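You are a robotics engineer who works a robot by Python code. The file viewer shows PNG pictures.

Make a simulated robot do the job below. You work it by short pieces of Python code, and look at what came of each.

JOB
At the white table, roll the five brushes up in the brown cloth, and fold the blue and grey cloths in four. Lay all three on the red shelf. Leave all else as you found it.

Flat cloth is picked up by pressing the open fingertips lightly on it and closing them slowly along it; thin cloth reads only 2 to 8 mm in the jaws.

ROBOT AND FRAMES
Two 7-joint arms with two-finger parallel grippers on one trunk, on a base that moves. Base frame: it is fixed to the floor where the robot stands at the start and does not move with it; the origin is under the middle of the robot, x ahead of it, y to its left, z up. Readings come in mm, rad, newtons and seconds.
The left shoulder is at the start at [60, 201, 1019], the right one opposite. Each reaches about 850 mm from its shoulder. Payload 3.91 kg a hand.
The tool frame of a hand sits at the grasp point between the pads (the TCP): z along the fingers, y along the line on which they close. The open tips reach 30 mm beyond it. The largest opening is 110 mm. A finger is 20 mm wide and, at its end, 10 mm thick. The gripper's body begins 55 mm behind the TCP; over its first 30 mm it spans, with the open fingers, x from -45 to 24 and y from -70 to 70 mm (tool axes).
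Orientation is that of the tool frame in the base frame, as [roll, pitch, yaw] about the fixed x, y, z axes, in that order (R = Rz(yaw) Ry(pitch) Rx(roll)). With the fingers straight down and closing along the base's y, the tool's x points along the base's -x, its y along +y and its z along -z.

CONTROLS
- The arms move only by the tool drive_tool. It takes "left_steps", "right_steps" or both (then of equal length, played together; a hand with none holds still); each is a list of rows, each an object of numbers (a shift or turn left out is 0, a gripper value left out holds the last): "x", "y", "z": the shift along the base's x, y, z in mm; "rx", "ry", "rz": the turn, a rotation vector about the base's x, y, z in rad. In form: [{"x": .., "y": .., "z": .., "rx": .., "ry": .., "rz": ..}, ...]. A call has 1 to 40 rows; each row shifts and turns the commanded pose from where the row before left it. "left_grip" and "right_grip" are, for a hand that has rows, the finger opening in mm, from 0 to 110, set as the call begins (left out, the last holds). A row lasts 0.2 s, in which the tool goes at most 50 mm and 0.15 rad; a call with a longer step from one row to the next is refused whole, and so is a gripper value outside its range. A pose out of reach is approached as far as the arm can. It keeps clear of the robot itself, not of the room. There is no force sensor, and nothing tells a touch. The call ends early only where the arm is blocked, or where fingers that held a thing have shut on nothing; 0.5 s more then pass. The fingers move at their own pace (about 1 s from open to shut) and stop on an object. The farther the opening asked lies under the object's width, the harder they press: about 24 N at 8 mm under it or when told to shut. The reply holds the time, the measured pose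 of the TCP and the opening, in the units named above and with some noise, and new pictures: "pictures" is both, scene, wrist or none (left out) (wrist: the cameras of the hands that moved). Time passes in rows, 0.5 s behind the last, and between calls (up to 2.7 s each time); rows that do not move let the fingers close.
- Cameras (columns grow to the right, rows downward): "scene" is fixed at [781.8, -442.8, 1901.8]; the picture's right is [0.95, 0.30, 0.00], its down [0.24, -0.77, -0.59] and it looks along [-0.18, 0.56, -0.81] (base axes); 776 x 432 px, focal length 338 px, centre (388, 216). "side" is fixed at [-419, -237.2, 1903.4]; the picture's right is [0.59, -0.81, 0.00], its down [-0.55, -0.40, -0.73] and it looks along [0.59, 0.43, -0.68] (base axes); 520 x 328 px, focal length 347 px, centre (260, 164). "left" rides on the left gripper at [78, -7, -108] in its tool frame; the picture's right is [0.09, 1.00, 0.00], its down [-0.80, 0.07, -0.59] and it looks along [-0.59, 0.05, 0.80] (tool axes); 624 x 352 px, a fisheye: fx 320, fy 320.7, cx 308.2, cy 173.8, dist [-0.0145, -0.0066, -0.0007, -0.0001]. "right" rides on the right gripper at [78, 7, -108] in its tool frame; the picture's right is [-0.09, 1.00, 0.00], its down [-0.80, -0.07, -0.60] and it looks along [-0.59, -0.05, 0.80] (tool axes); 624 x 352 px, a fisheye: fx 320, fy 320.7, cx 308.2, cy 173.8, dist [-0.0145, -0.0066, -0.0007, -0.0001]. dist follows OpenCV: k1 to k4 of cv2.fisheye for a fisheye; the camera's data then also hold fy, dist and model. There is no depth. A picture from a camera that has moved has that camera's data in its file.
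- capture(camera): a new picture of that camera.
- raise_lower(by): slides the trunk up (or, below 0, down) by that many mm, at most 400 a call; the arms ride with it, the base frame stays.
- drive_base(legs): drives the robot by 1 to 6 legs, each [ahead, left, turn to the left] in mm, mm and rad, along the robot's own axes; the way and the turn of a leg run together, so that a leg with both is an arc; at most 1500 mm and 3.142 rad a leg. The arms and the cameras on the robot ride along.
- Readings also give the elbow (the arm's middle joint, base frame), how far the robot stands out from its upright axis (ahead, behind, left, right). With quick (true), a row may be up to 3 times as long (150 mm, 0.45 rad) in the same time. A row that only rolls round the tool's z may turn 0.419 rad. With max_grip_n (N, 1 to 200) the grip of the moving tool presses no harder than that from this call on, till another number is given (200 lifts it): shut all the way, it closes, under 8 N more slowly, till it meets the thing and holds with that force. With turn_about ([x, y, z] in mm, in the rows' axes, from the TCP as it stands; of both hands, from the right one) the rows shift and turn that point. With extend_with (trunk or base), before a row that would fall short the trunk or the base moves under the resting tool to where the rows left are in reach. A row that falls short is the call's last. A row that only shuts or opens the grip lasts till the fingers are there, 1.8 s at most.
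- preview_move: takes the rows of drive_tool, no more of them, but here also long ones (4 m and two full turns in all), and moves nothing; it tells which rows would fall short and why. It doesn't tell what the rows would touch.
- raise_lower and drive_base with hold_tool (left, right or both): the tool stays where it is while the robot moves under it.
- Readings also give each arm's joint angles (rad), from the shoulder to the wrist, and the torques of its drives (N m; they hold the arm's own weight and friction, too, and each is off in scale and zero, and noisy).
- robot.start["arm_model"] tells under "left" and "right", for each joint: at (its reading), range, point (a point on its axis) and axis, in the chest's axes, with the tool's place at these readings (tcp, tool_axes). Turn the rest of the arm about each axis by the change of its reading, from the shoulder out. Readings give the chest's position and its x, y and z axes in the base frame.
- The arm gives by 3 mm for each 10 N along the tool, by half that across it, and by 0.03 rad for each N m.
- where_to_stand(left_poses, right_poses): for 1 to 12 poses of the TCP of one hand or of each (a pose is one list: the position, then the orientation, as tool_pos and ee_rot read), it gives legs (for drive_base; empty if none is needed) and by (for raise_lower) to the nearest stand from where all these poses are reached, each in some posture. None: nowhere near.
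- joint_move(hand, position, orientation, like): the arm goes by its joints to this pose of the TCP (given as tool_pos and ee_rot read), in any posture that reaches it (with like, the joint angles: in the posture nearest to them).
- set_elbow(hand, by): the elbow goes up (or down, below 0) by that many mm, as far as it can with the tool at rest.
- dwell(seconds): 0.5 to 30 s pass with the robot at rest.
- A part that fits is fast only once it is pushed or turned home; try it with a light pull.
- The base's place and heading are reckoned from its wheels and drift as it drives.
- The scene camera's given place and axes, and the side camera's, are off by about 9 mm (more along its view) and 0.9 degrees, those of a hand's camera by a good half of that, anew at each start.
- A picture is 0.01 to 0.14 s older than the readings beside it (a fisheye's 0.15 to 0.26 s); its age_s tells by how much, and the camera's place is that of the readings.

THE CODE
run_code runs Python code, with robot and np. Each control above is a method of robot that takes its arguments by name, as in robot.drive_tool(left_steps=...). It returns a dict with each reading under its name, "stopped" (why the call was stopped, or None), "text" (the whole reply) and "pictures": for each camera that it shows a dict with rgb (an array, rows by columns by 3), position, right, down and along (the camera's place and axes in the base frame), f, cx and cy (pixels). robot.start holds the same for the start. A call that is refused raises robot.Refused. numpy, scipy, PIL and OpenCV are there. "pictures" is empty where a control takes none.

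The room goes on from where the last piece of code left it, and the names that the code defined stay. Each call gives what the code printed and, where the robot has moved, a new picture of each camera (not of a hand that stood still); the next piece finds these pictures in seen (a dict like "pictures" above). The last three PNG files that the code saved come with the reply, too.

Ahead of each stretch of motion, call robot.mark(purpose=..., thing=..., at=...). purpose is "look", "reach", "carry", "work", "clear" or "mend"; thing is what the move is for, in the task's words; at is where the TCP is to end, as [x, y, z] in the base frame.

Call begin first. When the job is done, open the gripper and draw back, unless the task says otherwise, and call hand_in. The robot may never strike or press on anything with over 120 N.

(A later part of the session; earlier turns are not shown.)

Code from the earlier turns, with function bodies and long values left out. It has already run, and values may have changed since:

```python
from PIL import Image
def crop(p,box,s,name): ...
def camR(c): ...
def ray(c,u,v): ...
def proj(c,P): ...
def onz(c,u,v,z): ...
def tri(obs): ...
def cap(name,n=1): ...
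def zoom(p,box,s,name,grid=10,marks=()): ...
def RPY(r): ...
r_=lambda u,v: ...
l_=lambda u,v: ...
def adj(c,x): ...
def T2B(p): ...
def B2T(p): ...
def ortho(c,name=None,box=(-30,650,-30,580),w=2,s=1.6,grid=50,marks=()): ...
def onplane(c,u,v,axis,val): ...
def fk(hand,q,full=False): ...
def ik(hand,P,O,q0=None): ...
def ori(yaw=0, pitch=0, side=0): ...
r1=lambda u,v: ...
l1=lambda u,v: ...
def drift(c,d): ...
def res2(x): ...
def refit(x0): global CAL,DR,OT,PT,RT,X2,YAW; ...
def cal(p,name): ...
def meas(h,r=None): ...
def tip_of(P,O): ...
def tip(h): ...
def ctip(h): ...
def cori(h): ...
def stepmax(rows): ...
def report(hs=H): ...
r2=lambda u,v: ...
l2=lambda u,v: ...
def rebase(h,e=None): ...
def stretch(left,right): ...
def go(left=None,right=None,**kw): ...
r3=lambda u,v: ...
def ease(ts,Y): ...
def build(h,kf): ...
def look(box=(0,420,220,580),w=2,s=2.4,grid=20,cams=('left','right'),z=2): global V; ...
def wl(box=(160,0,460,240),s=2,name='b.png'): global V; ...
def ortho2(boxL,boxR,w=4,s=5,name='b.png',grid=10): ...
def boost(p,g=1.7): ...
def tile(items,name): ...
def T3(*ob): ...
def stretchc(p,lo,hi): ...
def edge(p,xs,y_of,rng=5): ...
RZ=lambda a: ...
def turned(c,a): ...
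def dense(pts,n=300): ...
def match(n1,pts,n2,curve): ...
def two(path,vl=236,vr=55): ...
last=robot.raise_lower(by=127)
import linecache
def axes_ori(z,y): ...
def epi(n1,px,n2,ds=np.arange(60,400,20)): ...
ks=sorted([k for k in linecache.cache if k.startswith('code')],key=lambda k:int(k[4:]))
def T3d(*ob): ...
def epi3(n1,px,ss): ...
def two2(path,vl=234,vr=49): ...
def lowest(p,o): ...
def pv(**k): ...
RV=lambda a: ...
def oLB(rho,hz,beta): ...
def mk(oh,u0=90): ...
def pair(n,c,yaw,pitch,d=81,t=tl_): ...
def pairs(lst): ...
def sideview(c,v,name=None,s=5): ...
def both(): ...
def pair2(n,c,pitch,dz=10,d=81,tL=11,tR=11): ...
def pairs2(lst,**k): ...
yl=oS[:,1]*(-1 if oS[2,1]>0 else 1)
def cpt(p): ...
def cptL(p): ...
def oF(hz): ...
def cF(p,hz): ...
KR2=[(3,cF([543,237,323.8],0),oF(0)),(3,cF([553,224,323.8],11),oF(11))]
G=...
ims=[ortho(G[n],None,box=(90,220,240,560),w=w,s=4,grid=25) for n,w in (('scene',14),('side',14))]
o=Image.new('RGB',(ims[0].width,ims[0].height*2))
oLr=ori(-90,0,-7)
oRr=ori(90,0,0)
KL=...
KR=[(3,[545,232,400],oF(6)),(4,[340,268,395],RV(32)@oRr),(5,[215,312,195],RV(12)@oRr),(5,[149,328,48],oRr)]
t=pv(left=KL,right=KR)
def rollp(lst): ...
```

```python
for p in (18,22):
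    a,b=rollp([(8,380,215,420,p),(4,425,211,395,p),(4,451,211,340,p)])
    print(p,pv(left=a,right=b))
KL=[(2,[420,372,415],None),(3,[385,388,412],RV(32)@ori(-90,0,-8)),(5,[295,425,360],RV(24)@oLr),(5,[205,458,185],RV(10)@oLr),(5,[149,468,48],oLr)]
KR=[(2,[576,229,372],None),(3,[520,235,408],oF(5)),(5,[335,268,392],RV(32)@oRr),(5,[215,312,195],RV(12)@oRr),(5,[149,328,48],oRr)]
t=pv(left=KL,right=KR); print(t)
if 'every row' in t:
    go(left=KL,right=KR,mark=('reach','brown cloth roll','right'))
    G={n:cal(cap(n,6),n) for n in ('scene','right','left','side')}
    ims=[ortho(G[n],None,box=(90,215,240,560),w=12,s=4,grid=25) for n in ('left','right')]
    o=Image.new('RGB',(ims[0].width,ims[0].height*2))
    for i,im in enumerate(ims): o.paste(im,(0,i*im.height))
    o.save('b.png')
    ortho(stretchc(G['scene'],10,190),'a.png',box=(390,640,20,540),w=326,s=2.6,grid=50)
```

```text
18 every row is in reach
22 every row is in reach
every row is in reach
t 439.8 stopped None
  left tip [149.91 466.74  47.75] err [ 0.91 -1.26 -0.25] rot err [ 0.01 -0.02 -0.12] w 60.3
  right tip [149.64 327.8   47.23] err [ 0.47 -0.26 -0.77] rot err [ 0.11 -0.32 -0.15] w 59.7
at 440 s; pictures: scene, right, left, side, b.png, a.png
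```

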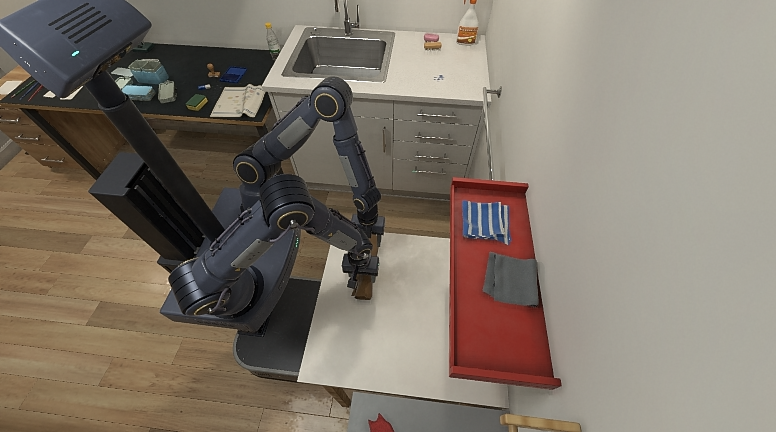

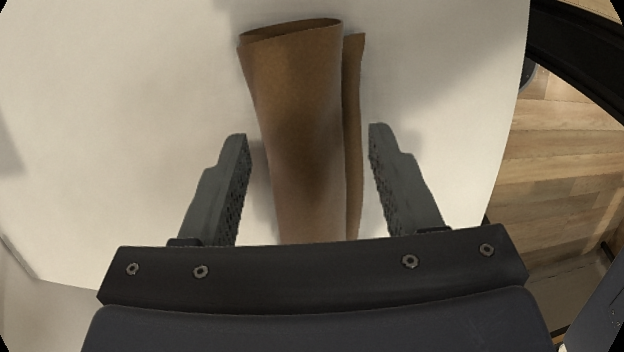

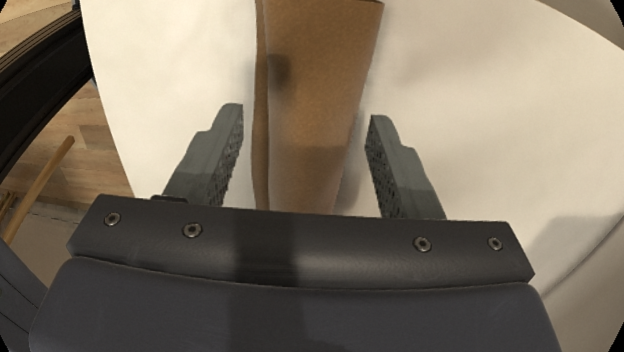

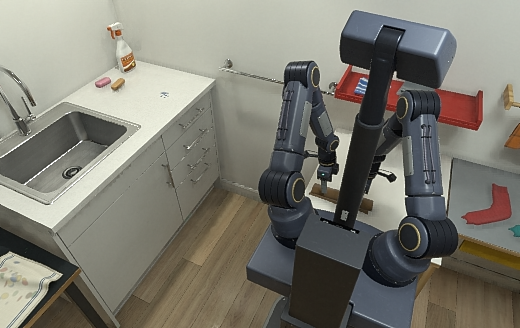

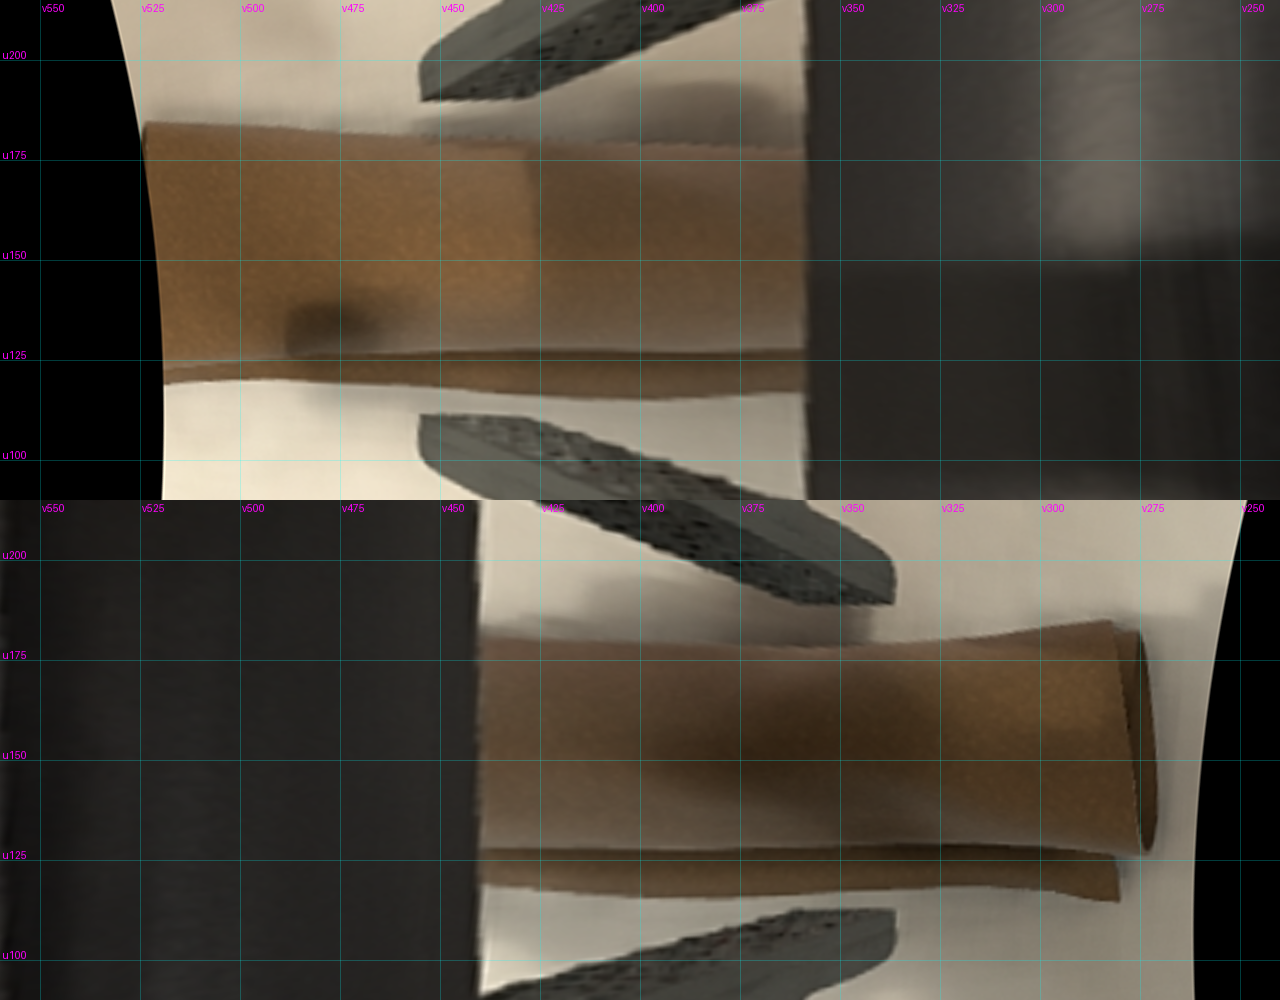

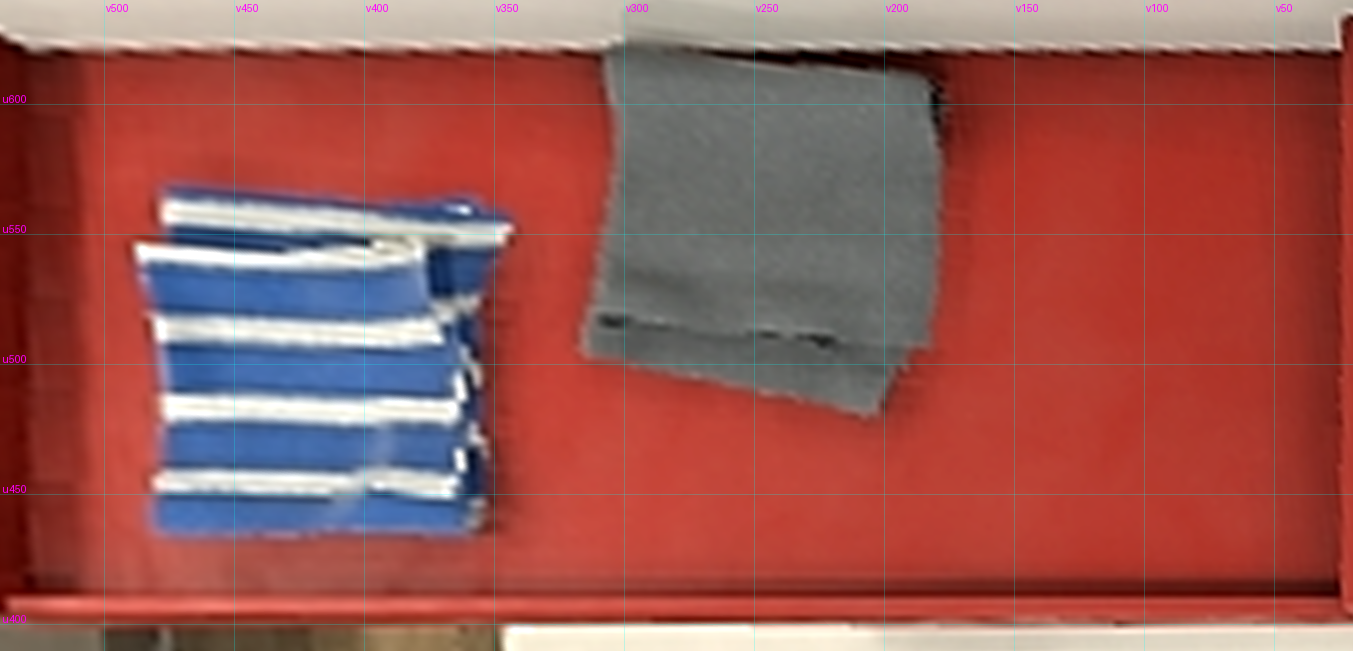

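```python
go(left=[(2,[149,469,40],None),(4,[149,469,3.8],None)],right=[(2,[149,328,40],None),(4,[149.5,328,3.2],None)],lg=76,rg=76,max_grip_n=200,mark=('reach','brown cloth roll','right'))
go(left=[(3,[154,469,3.8],None),(3,None,None)],right=[(3,[154,328,3.2],None),(3,None,None)],lg=0,rg=0,mark=('reach','brown cloth roll','right'))
G={n:cal(cap(n,6),n) for n in ('scene','right','left','side')}
tile([(stretchc(G['right'],10,200),(210,0,410,240),3.5),(stretchc(G['left'],10,200),(210,0,410,240),3.5)],'a.png')
```

```text
t 441.4 stopped None
  left tip [149.91 467.55   3.85] err [ 0.96 -1.46  0.05] rot err [ 0.01  0.09 -0.13] w 76.3
  right tip [149.74 327.05   3.23] err [ 0.13 -1.01  0.03] rot err [ 0.11 -0.21 -0.15] w 75.8
t 443.1 stopped None
  left tip [155.73 468.06   3.86] err [ 1.79 -0.88  0.05] rot err [-0.1   0.09 -0.13] w 34.4
  right tip [154.93 326.9    3.03] err [ 0.92 -1.04 -0.17] rot err [-0.11 -0.02 -0.14] w 34.2
at 446 s; pictures: scene, right, left, side, a.png
```

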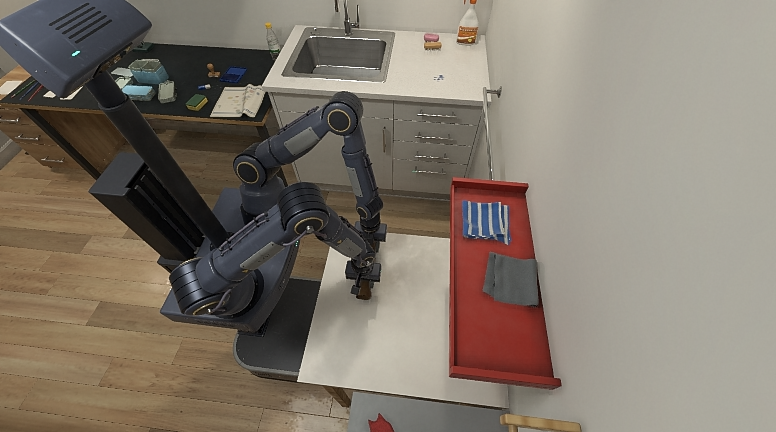

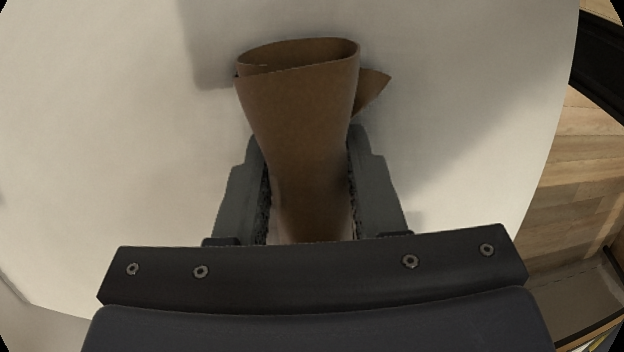

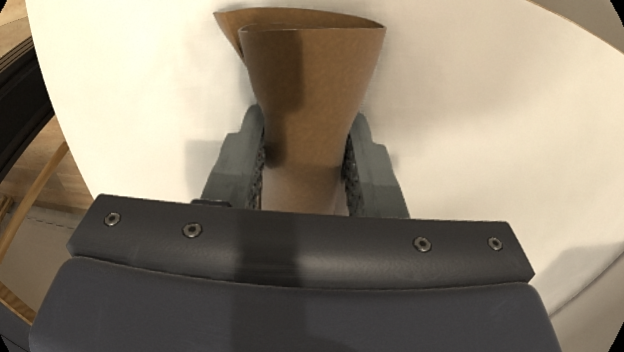

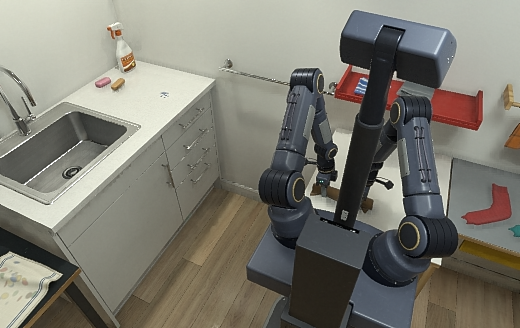

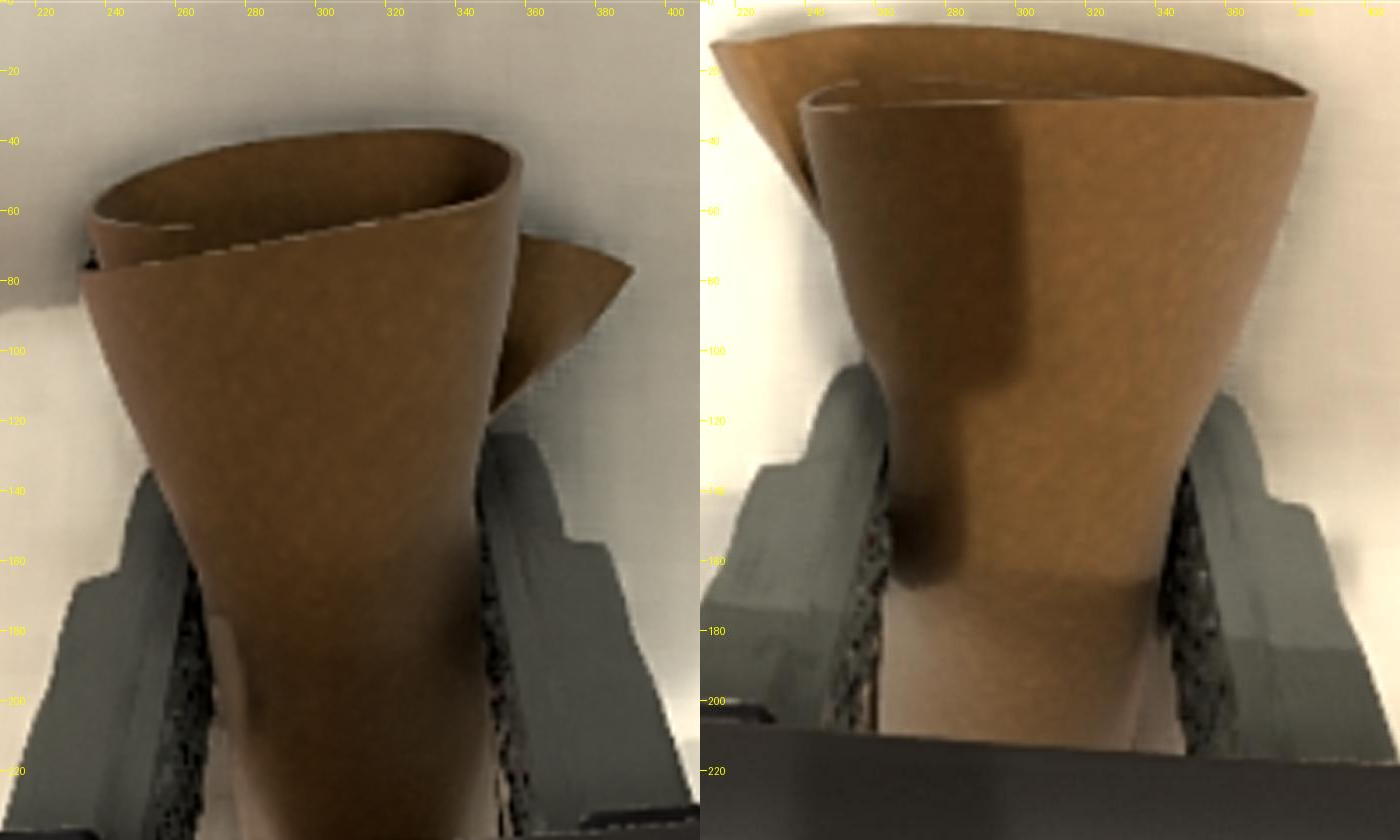

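```python
go(left=[(7,[154,469,24],None),(2,None,None)],right=[(7,[154,328,24],None),(2,None,None)],mark=('carry','brown cloth roll','right'))
G={n:cal(cap(n,6),n) for n in ('scene','right','left','side')}
tile([(stretchc(G['right'],10,200),(210,0,410,240),3.5),(stretchc(G['left'],10,200),(210,0,410,240),3.5)],'a.png')
zoom(stretchc(G['side'],10,220),(300,165,385,225),12,'b.png',10)
```

```text
t 448.4 stopped None
  left tip [155.5  467.9   23.76] err [ 1.55 -1.04 -0.25] rot err [-0.1   0.09 -0.13] w 34.4
  right tip [154.82 326.79  23.63] err [ 0.8  -1.12 -0.37] rot err [-0.17 -0.02 -0.14] w 34.2
at 449 s; pictures: scene, right, left, side, a.png, b.png
```

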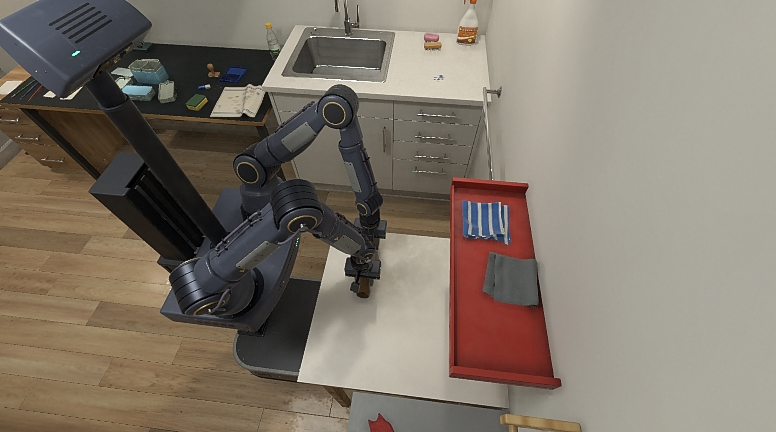

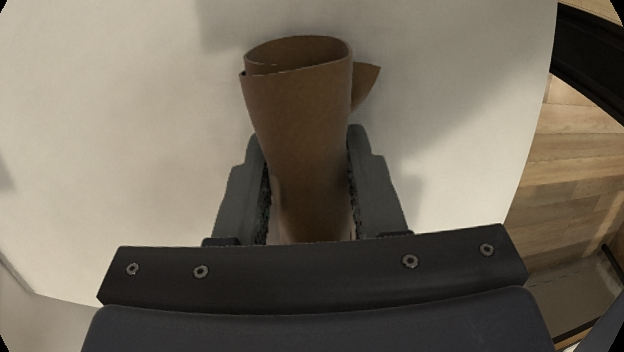

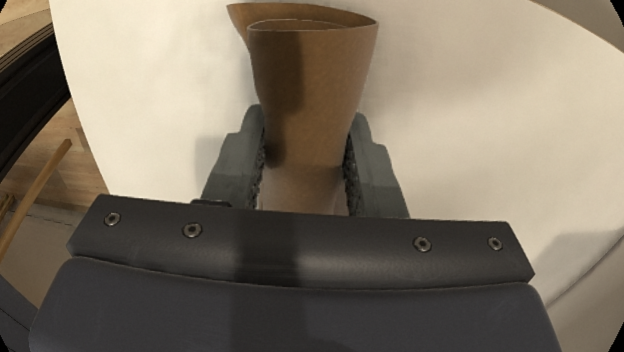

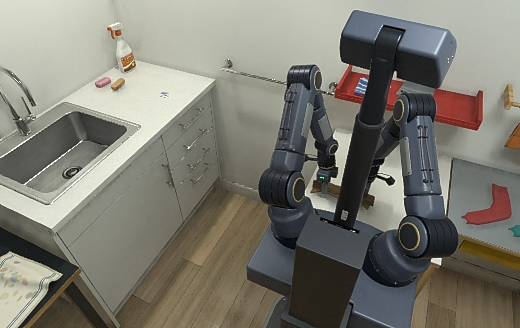

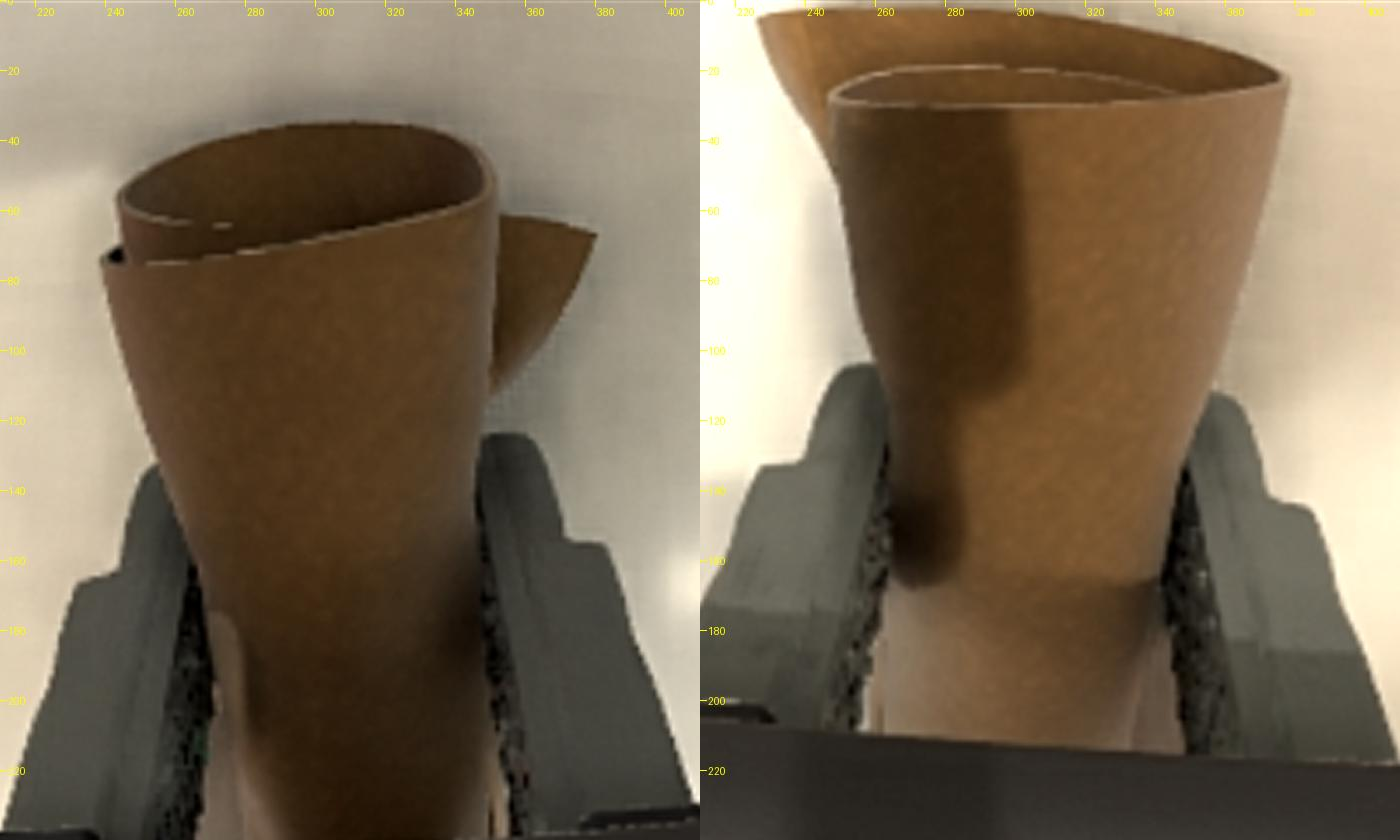

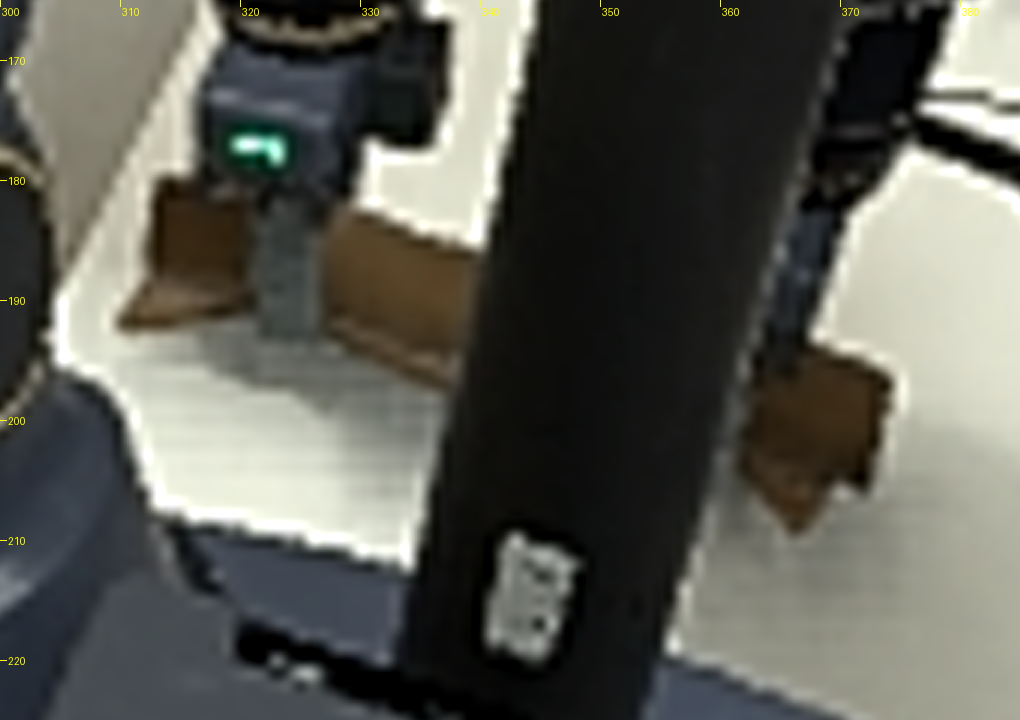

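```python
def rollp(lst):
    return [(n,[u,v+70.5,w],RV(p)@oLr) for n,u,v,w,p in lst],[(n,[u,v-70.5,w],RV(p)@oRr) for n,u,v,w,p in lst]
a,b=rollp([(11,215,325,235,5),(7,305,235,378,14),(7,440,206,372,18)])
a2,b2=rollp([(5,450,206,334,18)])
t=pv(left=a+a2,right=b+b2); print(t)
if 'every row' in t:
    go(left=a,right=b,mark=('carry','brown cloth roll','right'))
    G={n:cal(cap(n,6),n) for n in ('scene','right','left','side')}
    tile([(stretchc(G['right'],10,200),(190,0,430,240),3),(stretchc(G['left'],10,200),(190,0,430,240),3)],'a.png')
    zoom(stretchc(G['scene'],10,200),(440,220,560,360),7,'b.png',10)
```

```text
left hand would fall short: row 25 (row 25: joint 4 at its end (1 is at the shoulder); short by 6.0 mm and 0.0 rad; another posture of the arm reaches
at 449 s; pictures: scene, side
```

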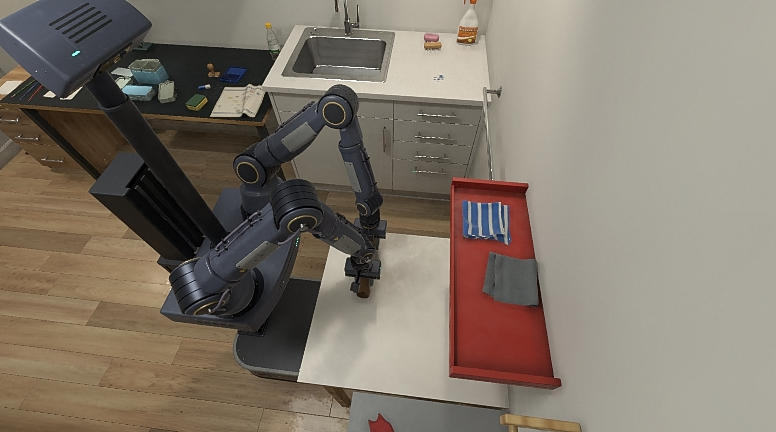

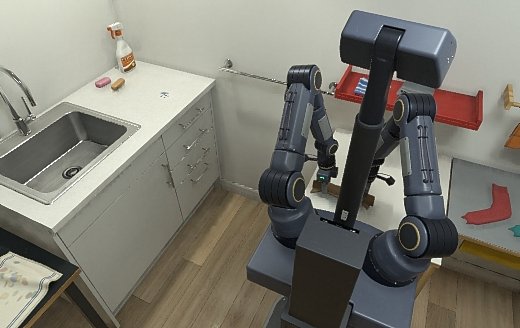

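```python
a,b=rollp([(11,215,325,235,6),(7,305,238,378,16),(7,438,210,372,23)])
a2,b2=rollp([(5,450,210,336,21)])
t=pv(left=a+a2,right=b+b2); print(t)
if 'every row' in t:
    go(left=a,right=b,mark=('carry','brown cloth roll','right'))
    G={n:cal(cap(n,6),n) for n in ('scene','right','left','side')}
    tile([(stretchc(G['right'],10,200),(190,0,430,240),3),(stretchc(G['left'],10,200),(190,0,430,240),3)],'a.png')
    zoom(stretchc(G['scene'],10,200),(440,220,560,360),7,'b.png',10)
```

```text
every row is in reach
t 454.6 stopped None
  left tip [440.53 277.97 371.34] err [ 2.46 -2.6  -0.68] rot err [ 0.13 -0.15  0.01] w 34.5
  right tip [439.72 137.24 371.54] err [ 1.66 -2.34 -0.49] rot err [ 0.11 -0.12  0.14] w 34.2
at 458 s; pictures: scene, right, left, side, a.png, b.png
```

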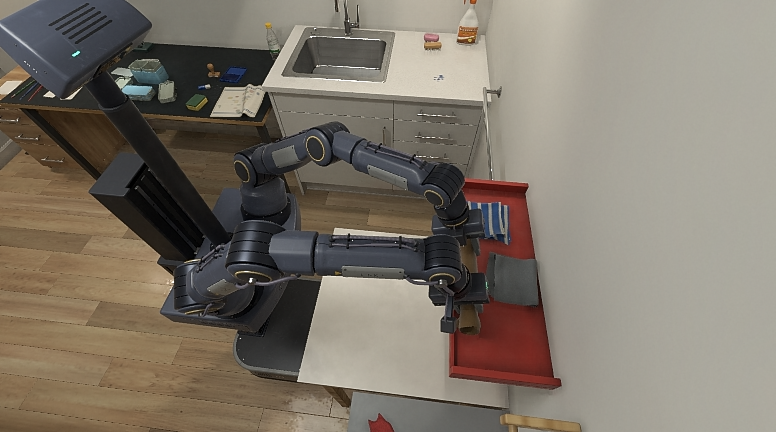

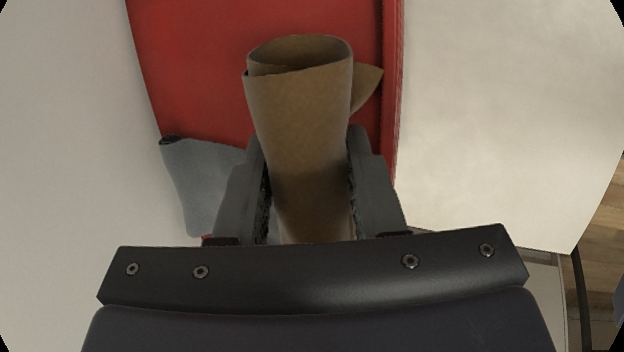

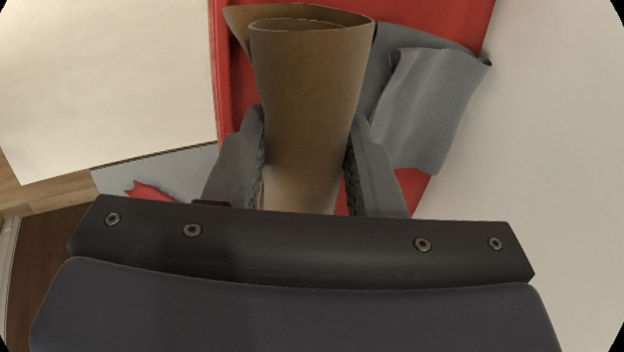

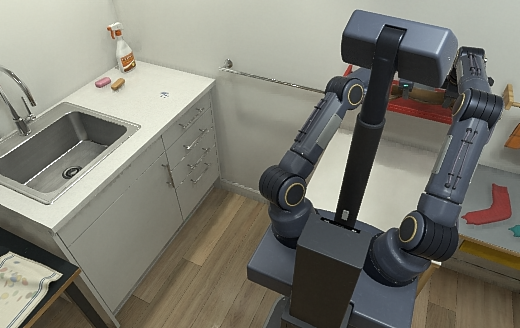

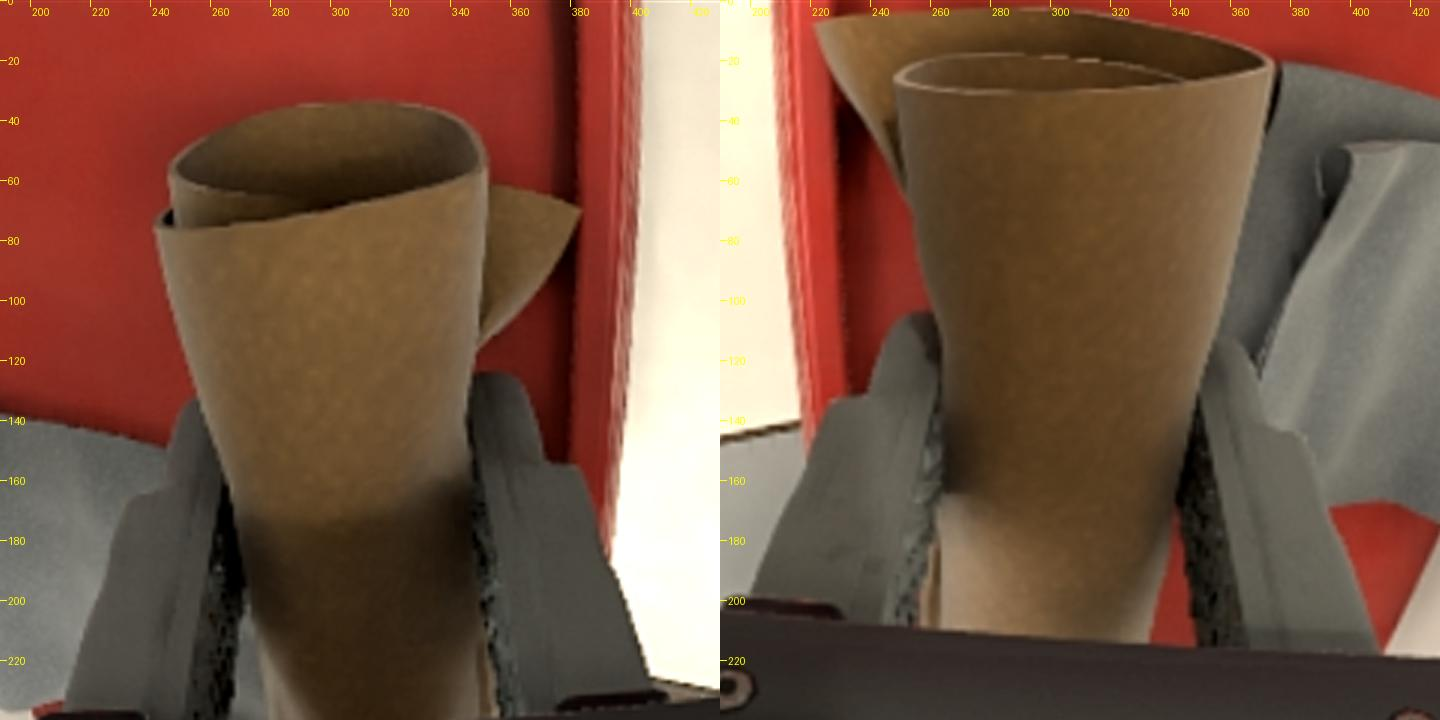

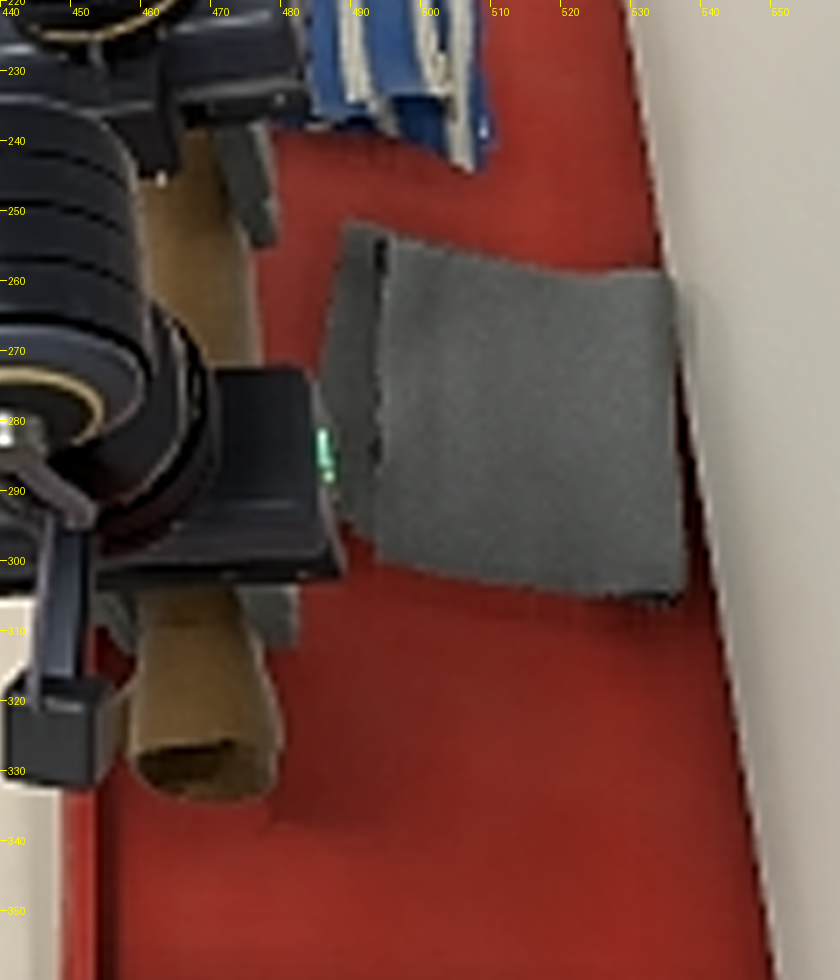

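```python
report()
a2,b2=rollp([(4,449,211,346,21.5),(3,450.5,211,335.5,21)])
t=pv(left=a2,right=b2); print(t)
if 'every row' in t and min(last['left_gripper_width'],last['right_gripper_width'])>12:
    go(left=a2,right=b2,mark=('carry','brown cloth roll','right'))
    G={n:cal(cap(n,6),n) for n in ('scene','right','left','side')}
    tile([(stretchc(G['right'],10,200),(190,0,450,240),2.8),(stretchc(G['left'],10,200),(170,0,430,240),2.8)],'a.png')
    zoom(stretchc(G['scene'],10,200),(440,220,560,360),7,'b.png',10)
```

```text
left tip [440.53 277.97 371.34] err [ 2.46 -2.6  -0.68] rot err [ 0.13 -0.15  0.01] w 34.5
  right tip [439.72 137.24 371.54] err [ 1.66 -2.34 -0.49] rot err [ 0.11 -0.12  0.14] w 34.2
every row is in reach
t 462.3 stopped None
  left tip [453.92 279.03 334.1 ] err [ 3.49 -2.5  -1.37] rot err [ 0.12  0.13 -0.14] w 34.5
  right tip [452.74 138.43 334.4 ] err [ 2.29 -2.17 -1.08] rot err [ 0.23  0.11 -0.03] w 34.2
at 465 s; pictures: scene, right, left, side, a.png, b.png
```

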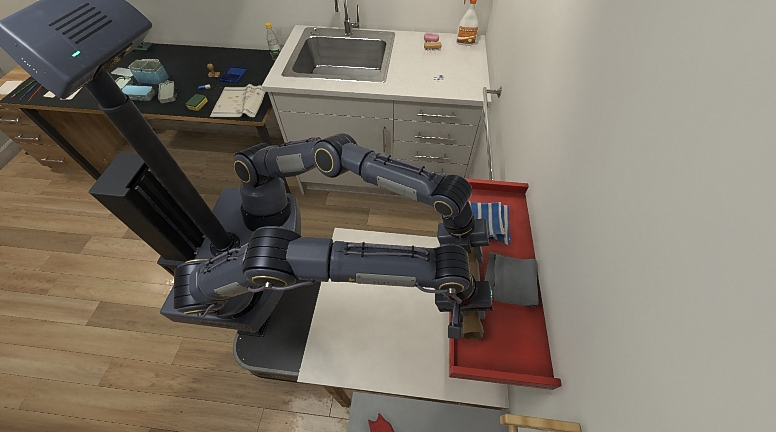

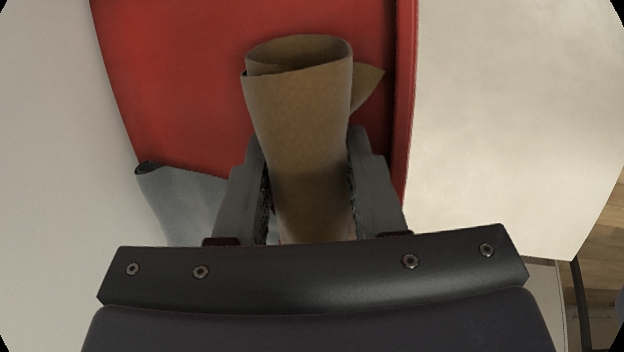

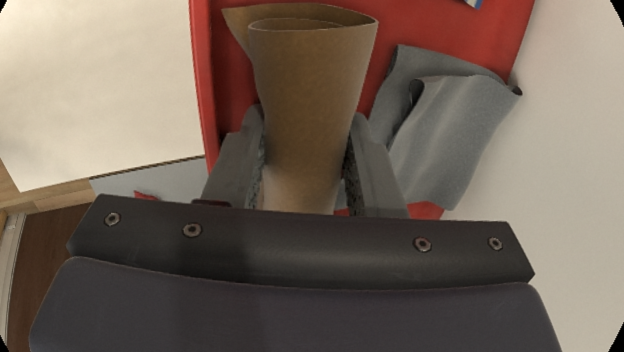

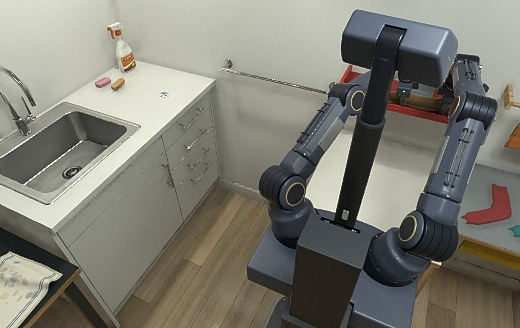

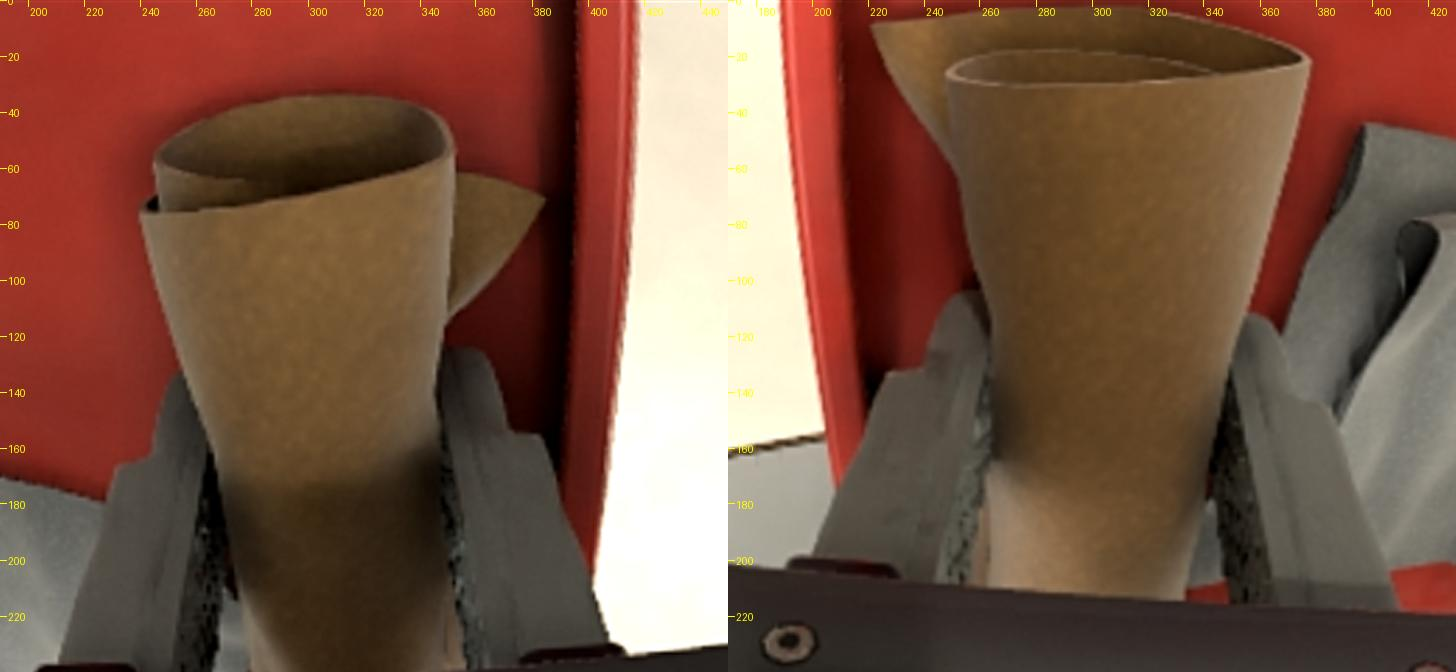

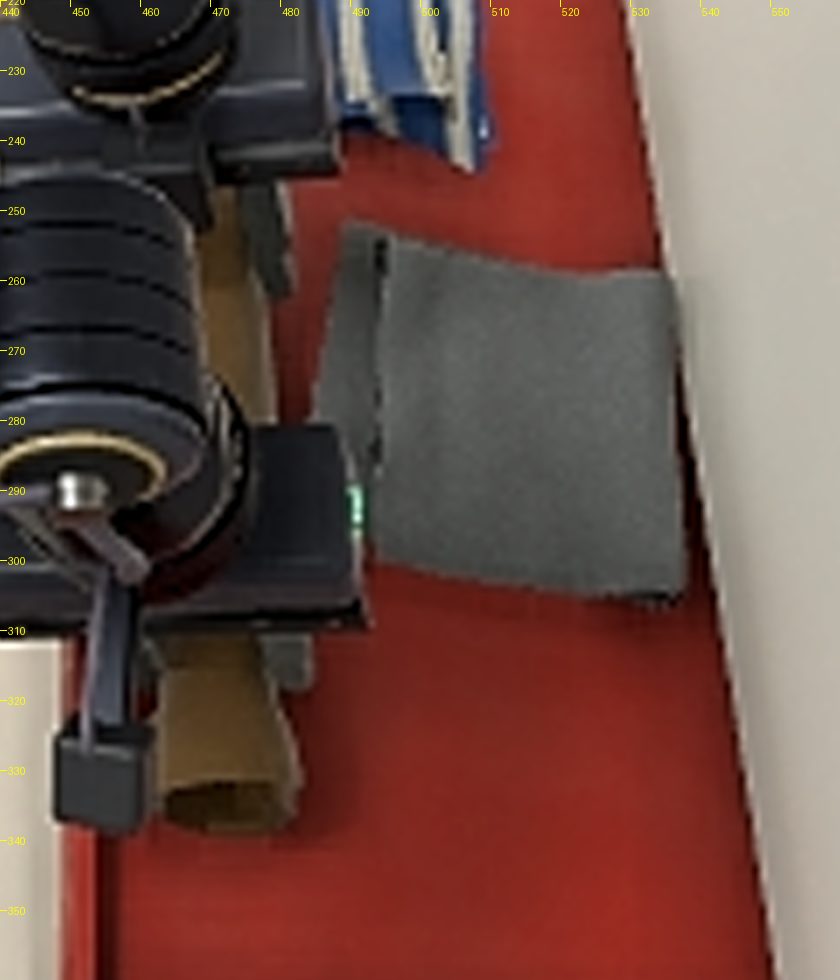

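```python
a1,b1=rollp([(3,452,211,338.5,21)])
a2,b2=rollp([(4,445,211,365,22),(4,420,211,402,25)])
t=pv(left=a1+a2,right=b1+b2); print(t)
if 'every row' in t:
    go(left=a1,right=b1,lg=52,rg=52,max_grip_n=200,mark=('clear','brown cloth roll','right'))
    go(left=a2,right=b2,mark=('clear','brown cloth roll','right'))
    G={n:cal(cap(n,6),n) for n in ('scene','right','left','side')}
    tile([(stretchc(G['right'],10,200),(150,0,450,240),2.4),(stretchc(G['left'],10,200),(170,0,470,240),2.4)],'a.png')
    zoom(stretchc(G['scene'],10,200),(440,190,560,360),6,'b.png',10)
```

```text
every row is in reach
t 470.4 stopped None
  left tip [453.15 280.3  338.2 ] err [ 1.22 -1.23 -0.27] rot err [ 0.12  0.13 -0.14] w 52.5
  right tip [452.54 140.51 338.9 ] err [ 0.59 -0.09  0.42] rot err [ 0.23  0.11 -0.03] w 52.2
t 472.6 stopped None
  left tip [420.62 281.   400.94] err [ 0.6  -0.58 -1.06] rot err [ 0.15 -0.03  0.04] w 52.5
  right tip [420.88 140.94 401.88] err [ 0.79  0.5  -0.16] rot err [-0.11 -0.19 -0.03] w 52.2
at 473 s; pictures: scene, right, left, side, a.png, b.png
```

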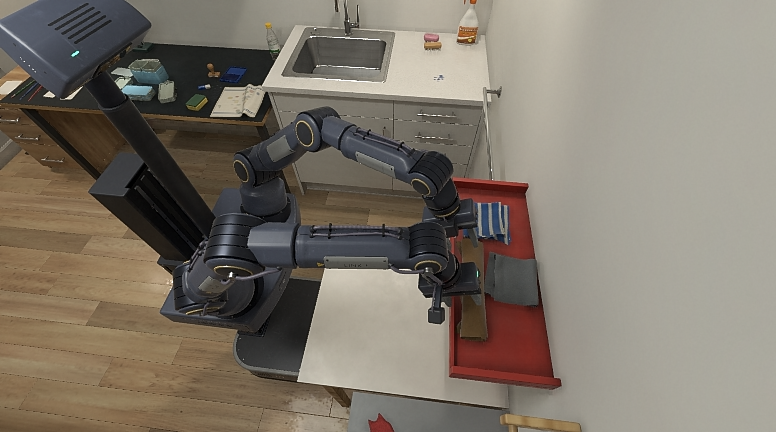

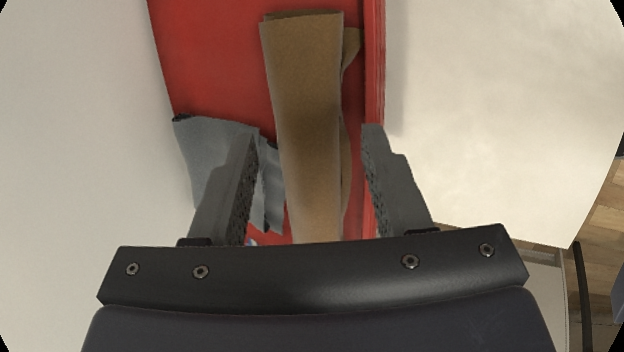

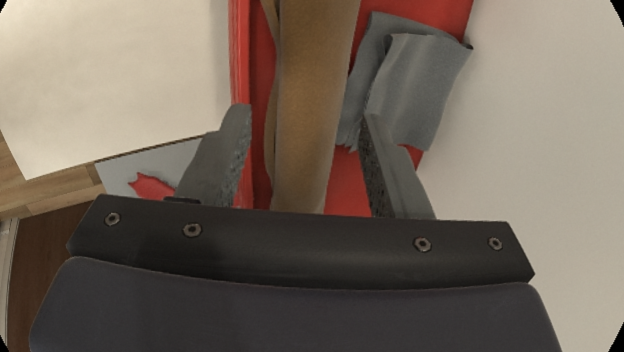

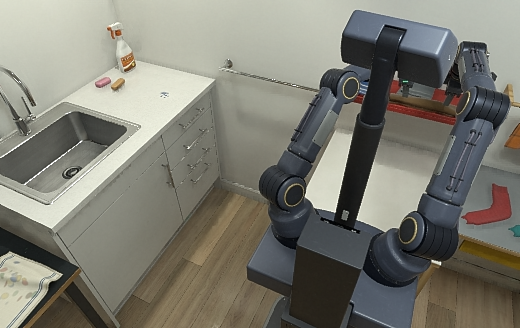

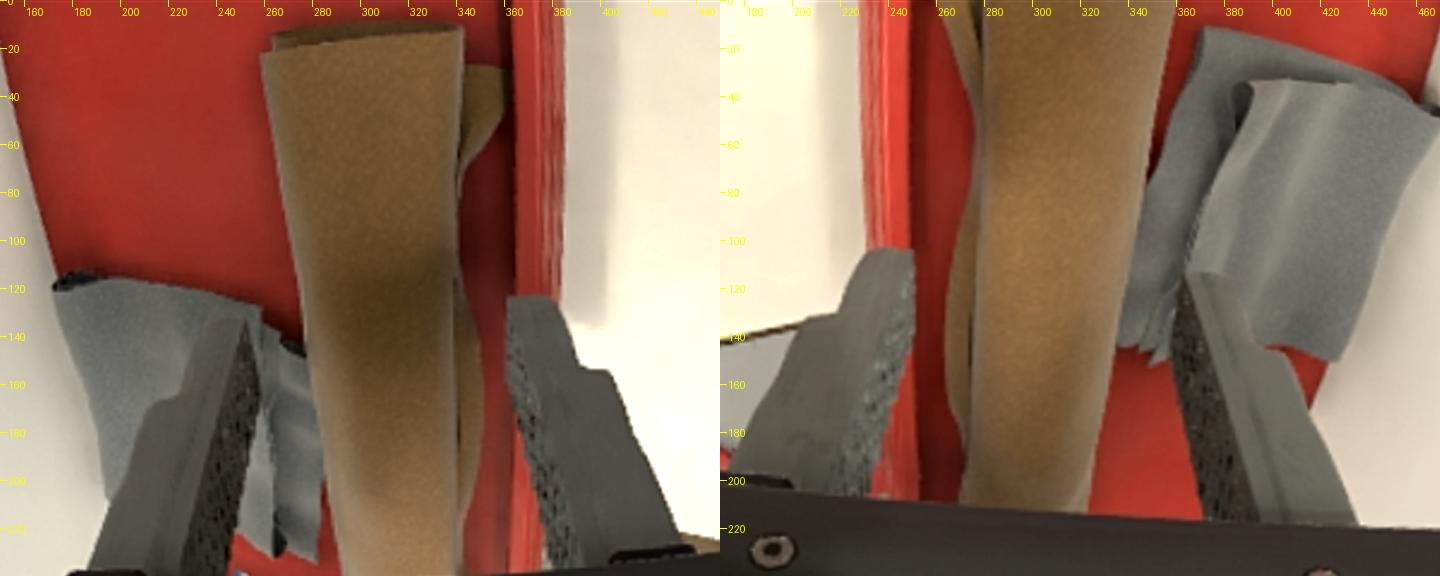

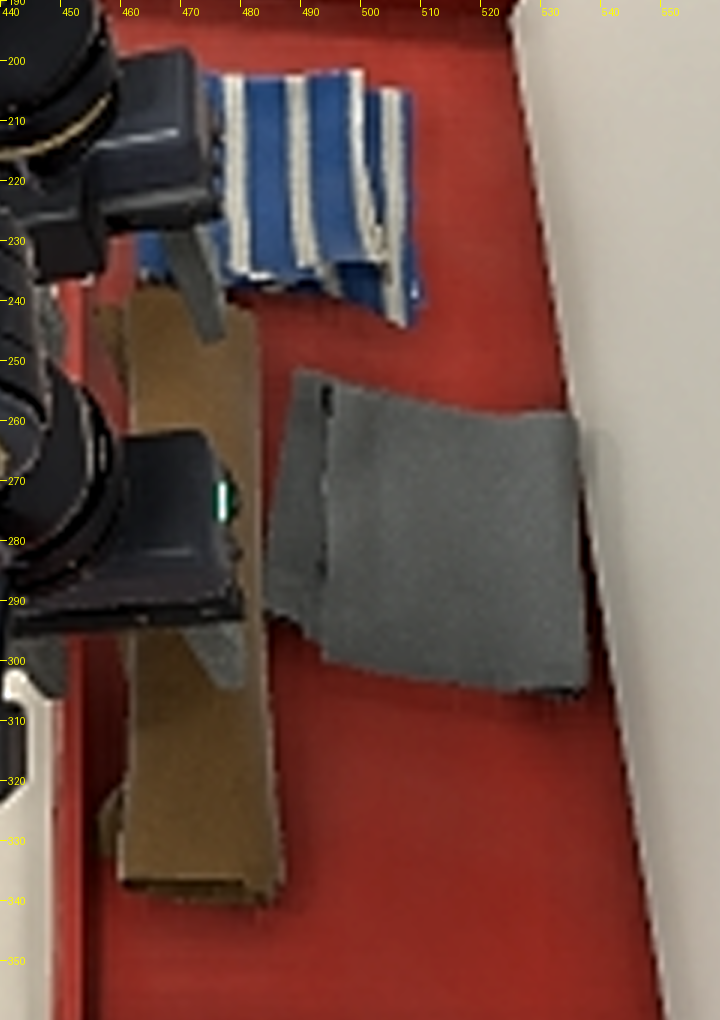

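```python
print(pv(left=[(8,[200,400,380],RV(20)@oLr)],right=[(8,[200,120,380],RV(20)@oRr)]))
G={n:cal(cap(n,6),n) for n in ('scene','side')}
ortho(G['scene'],'a.png',box=(390,640,20,540),w=326,s=2.6)
```

```text
every row is in reach
at 473 s; pictures: scene, side, a.png
```

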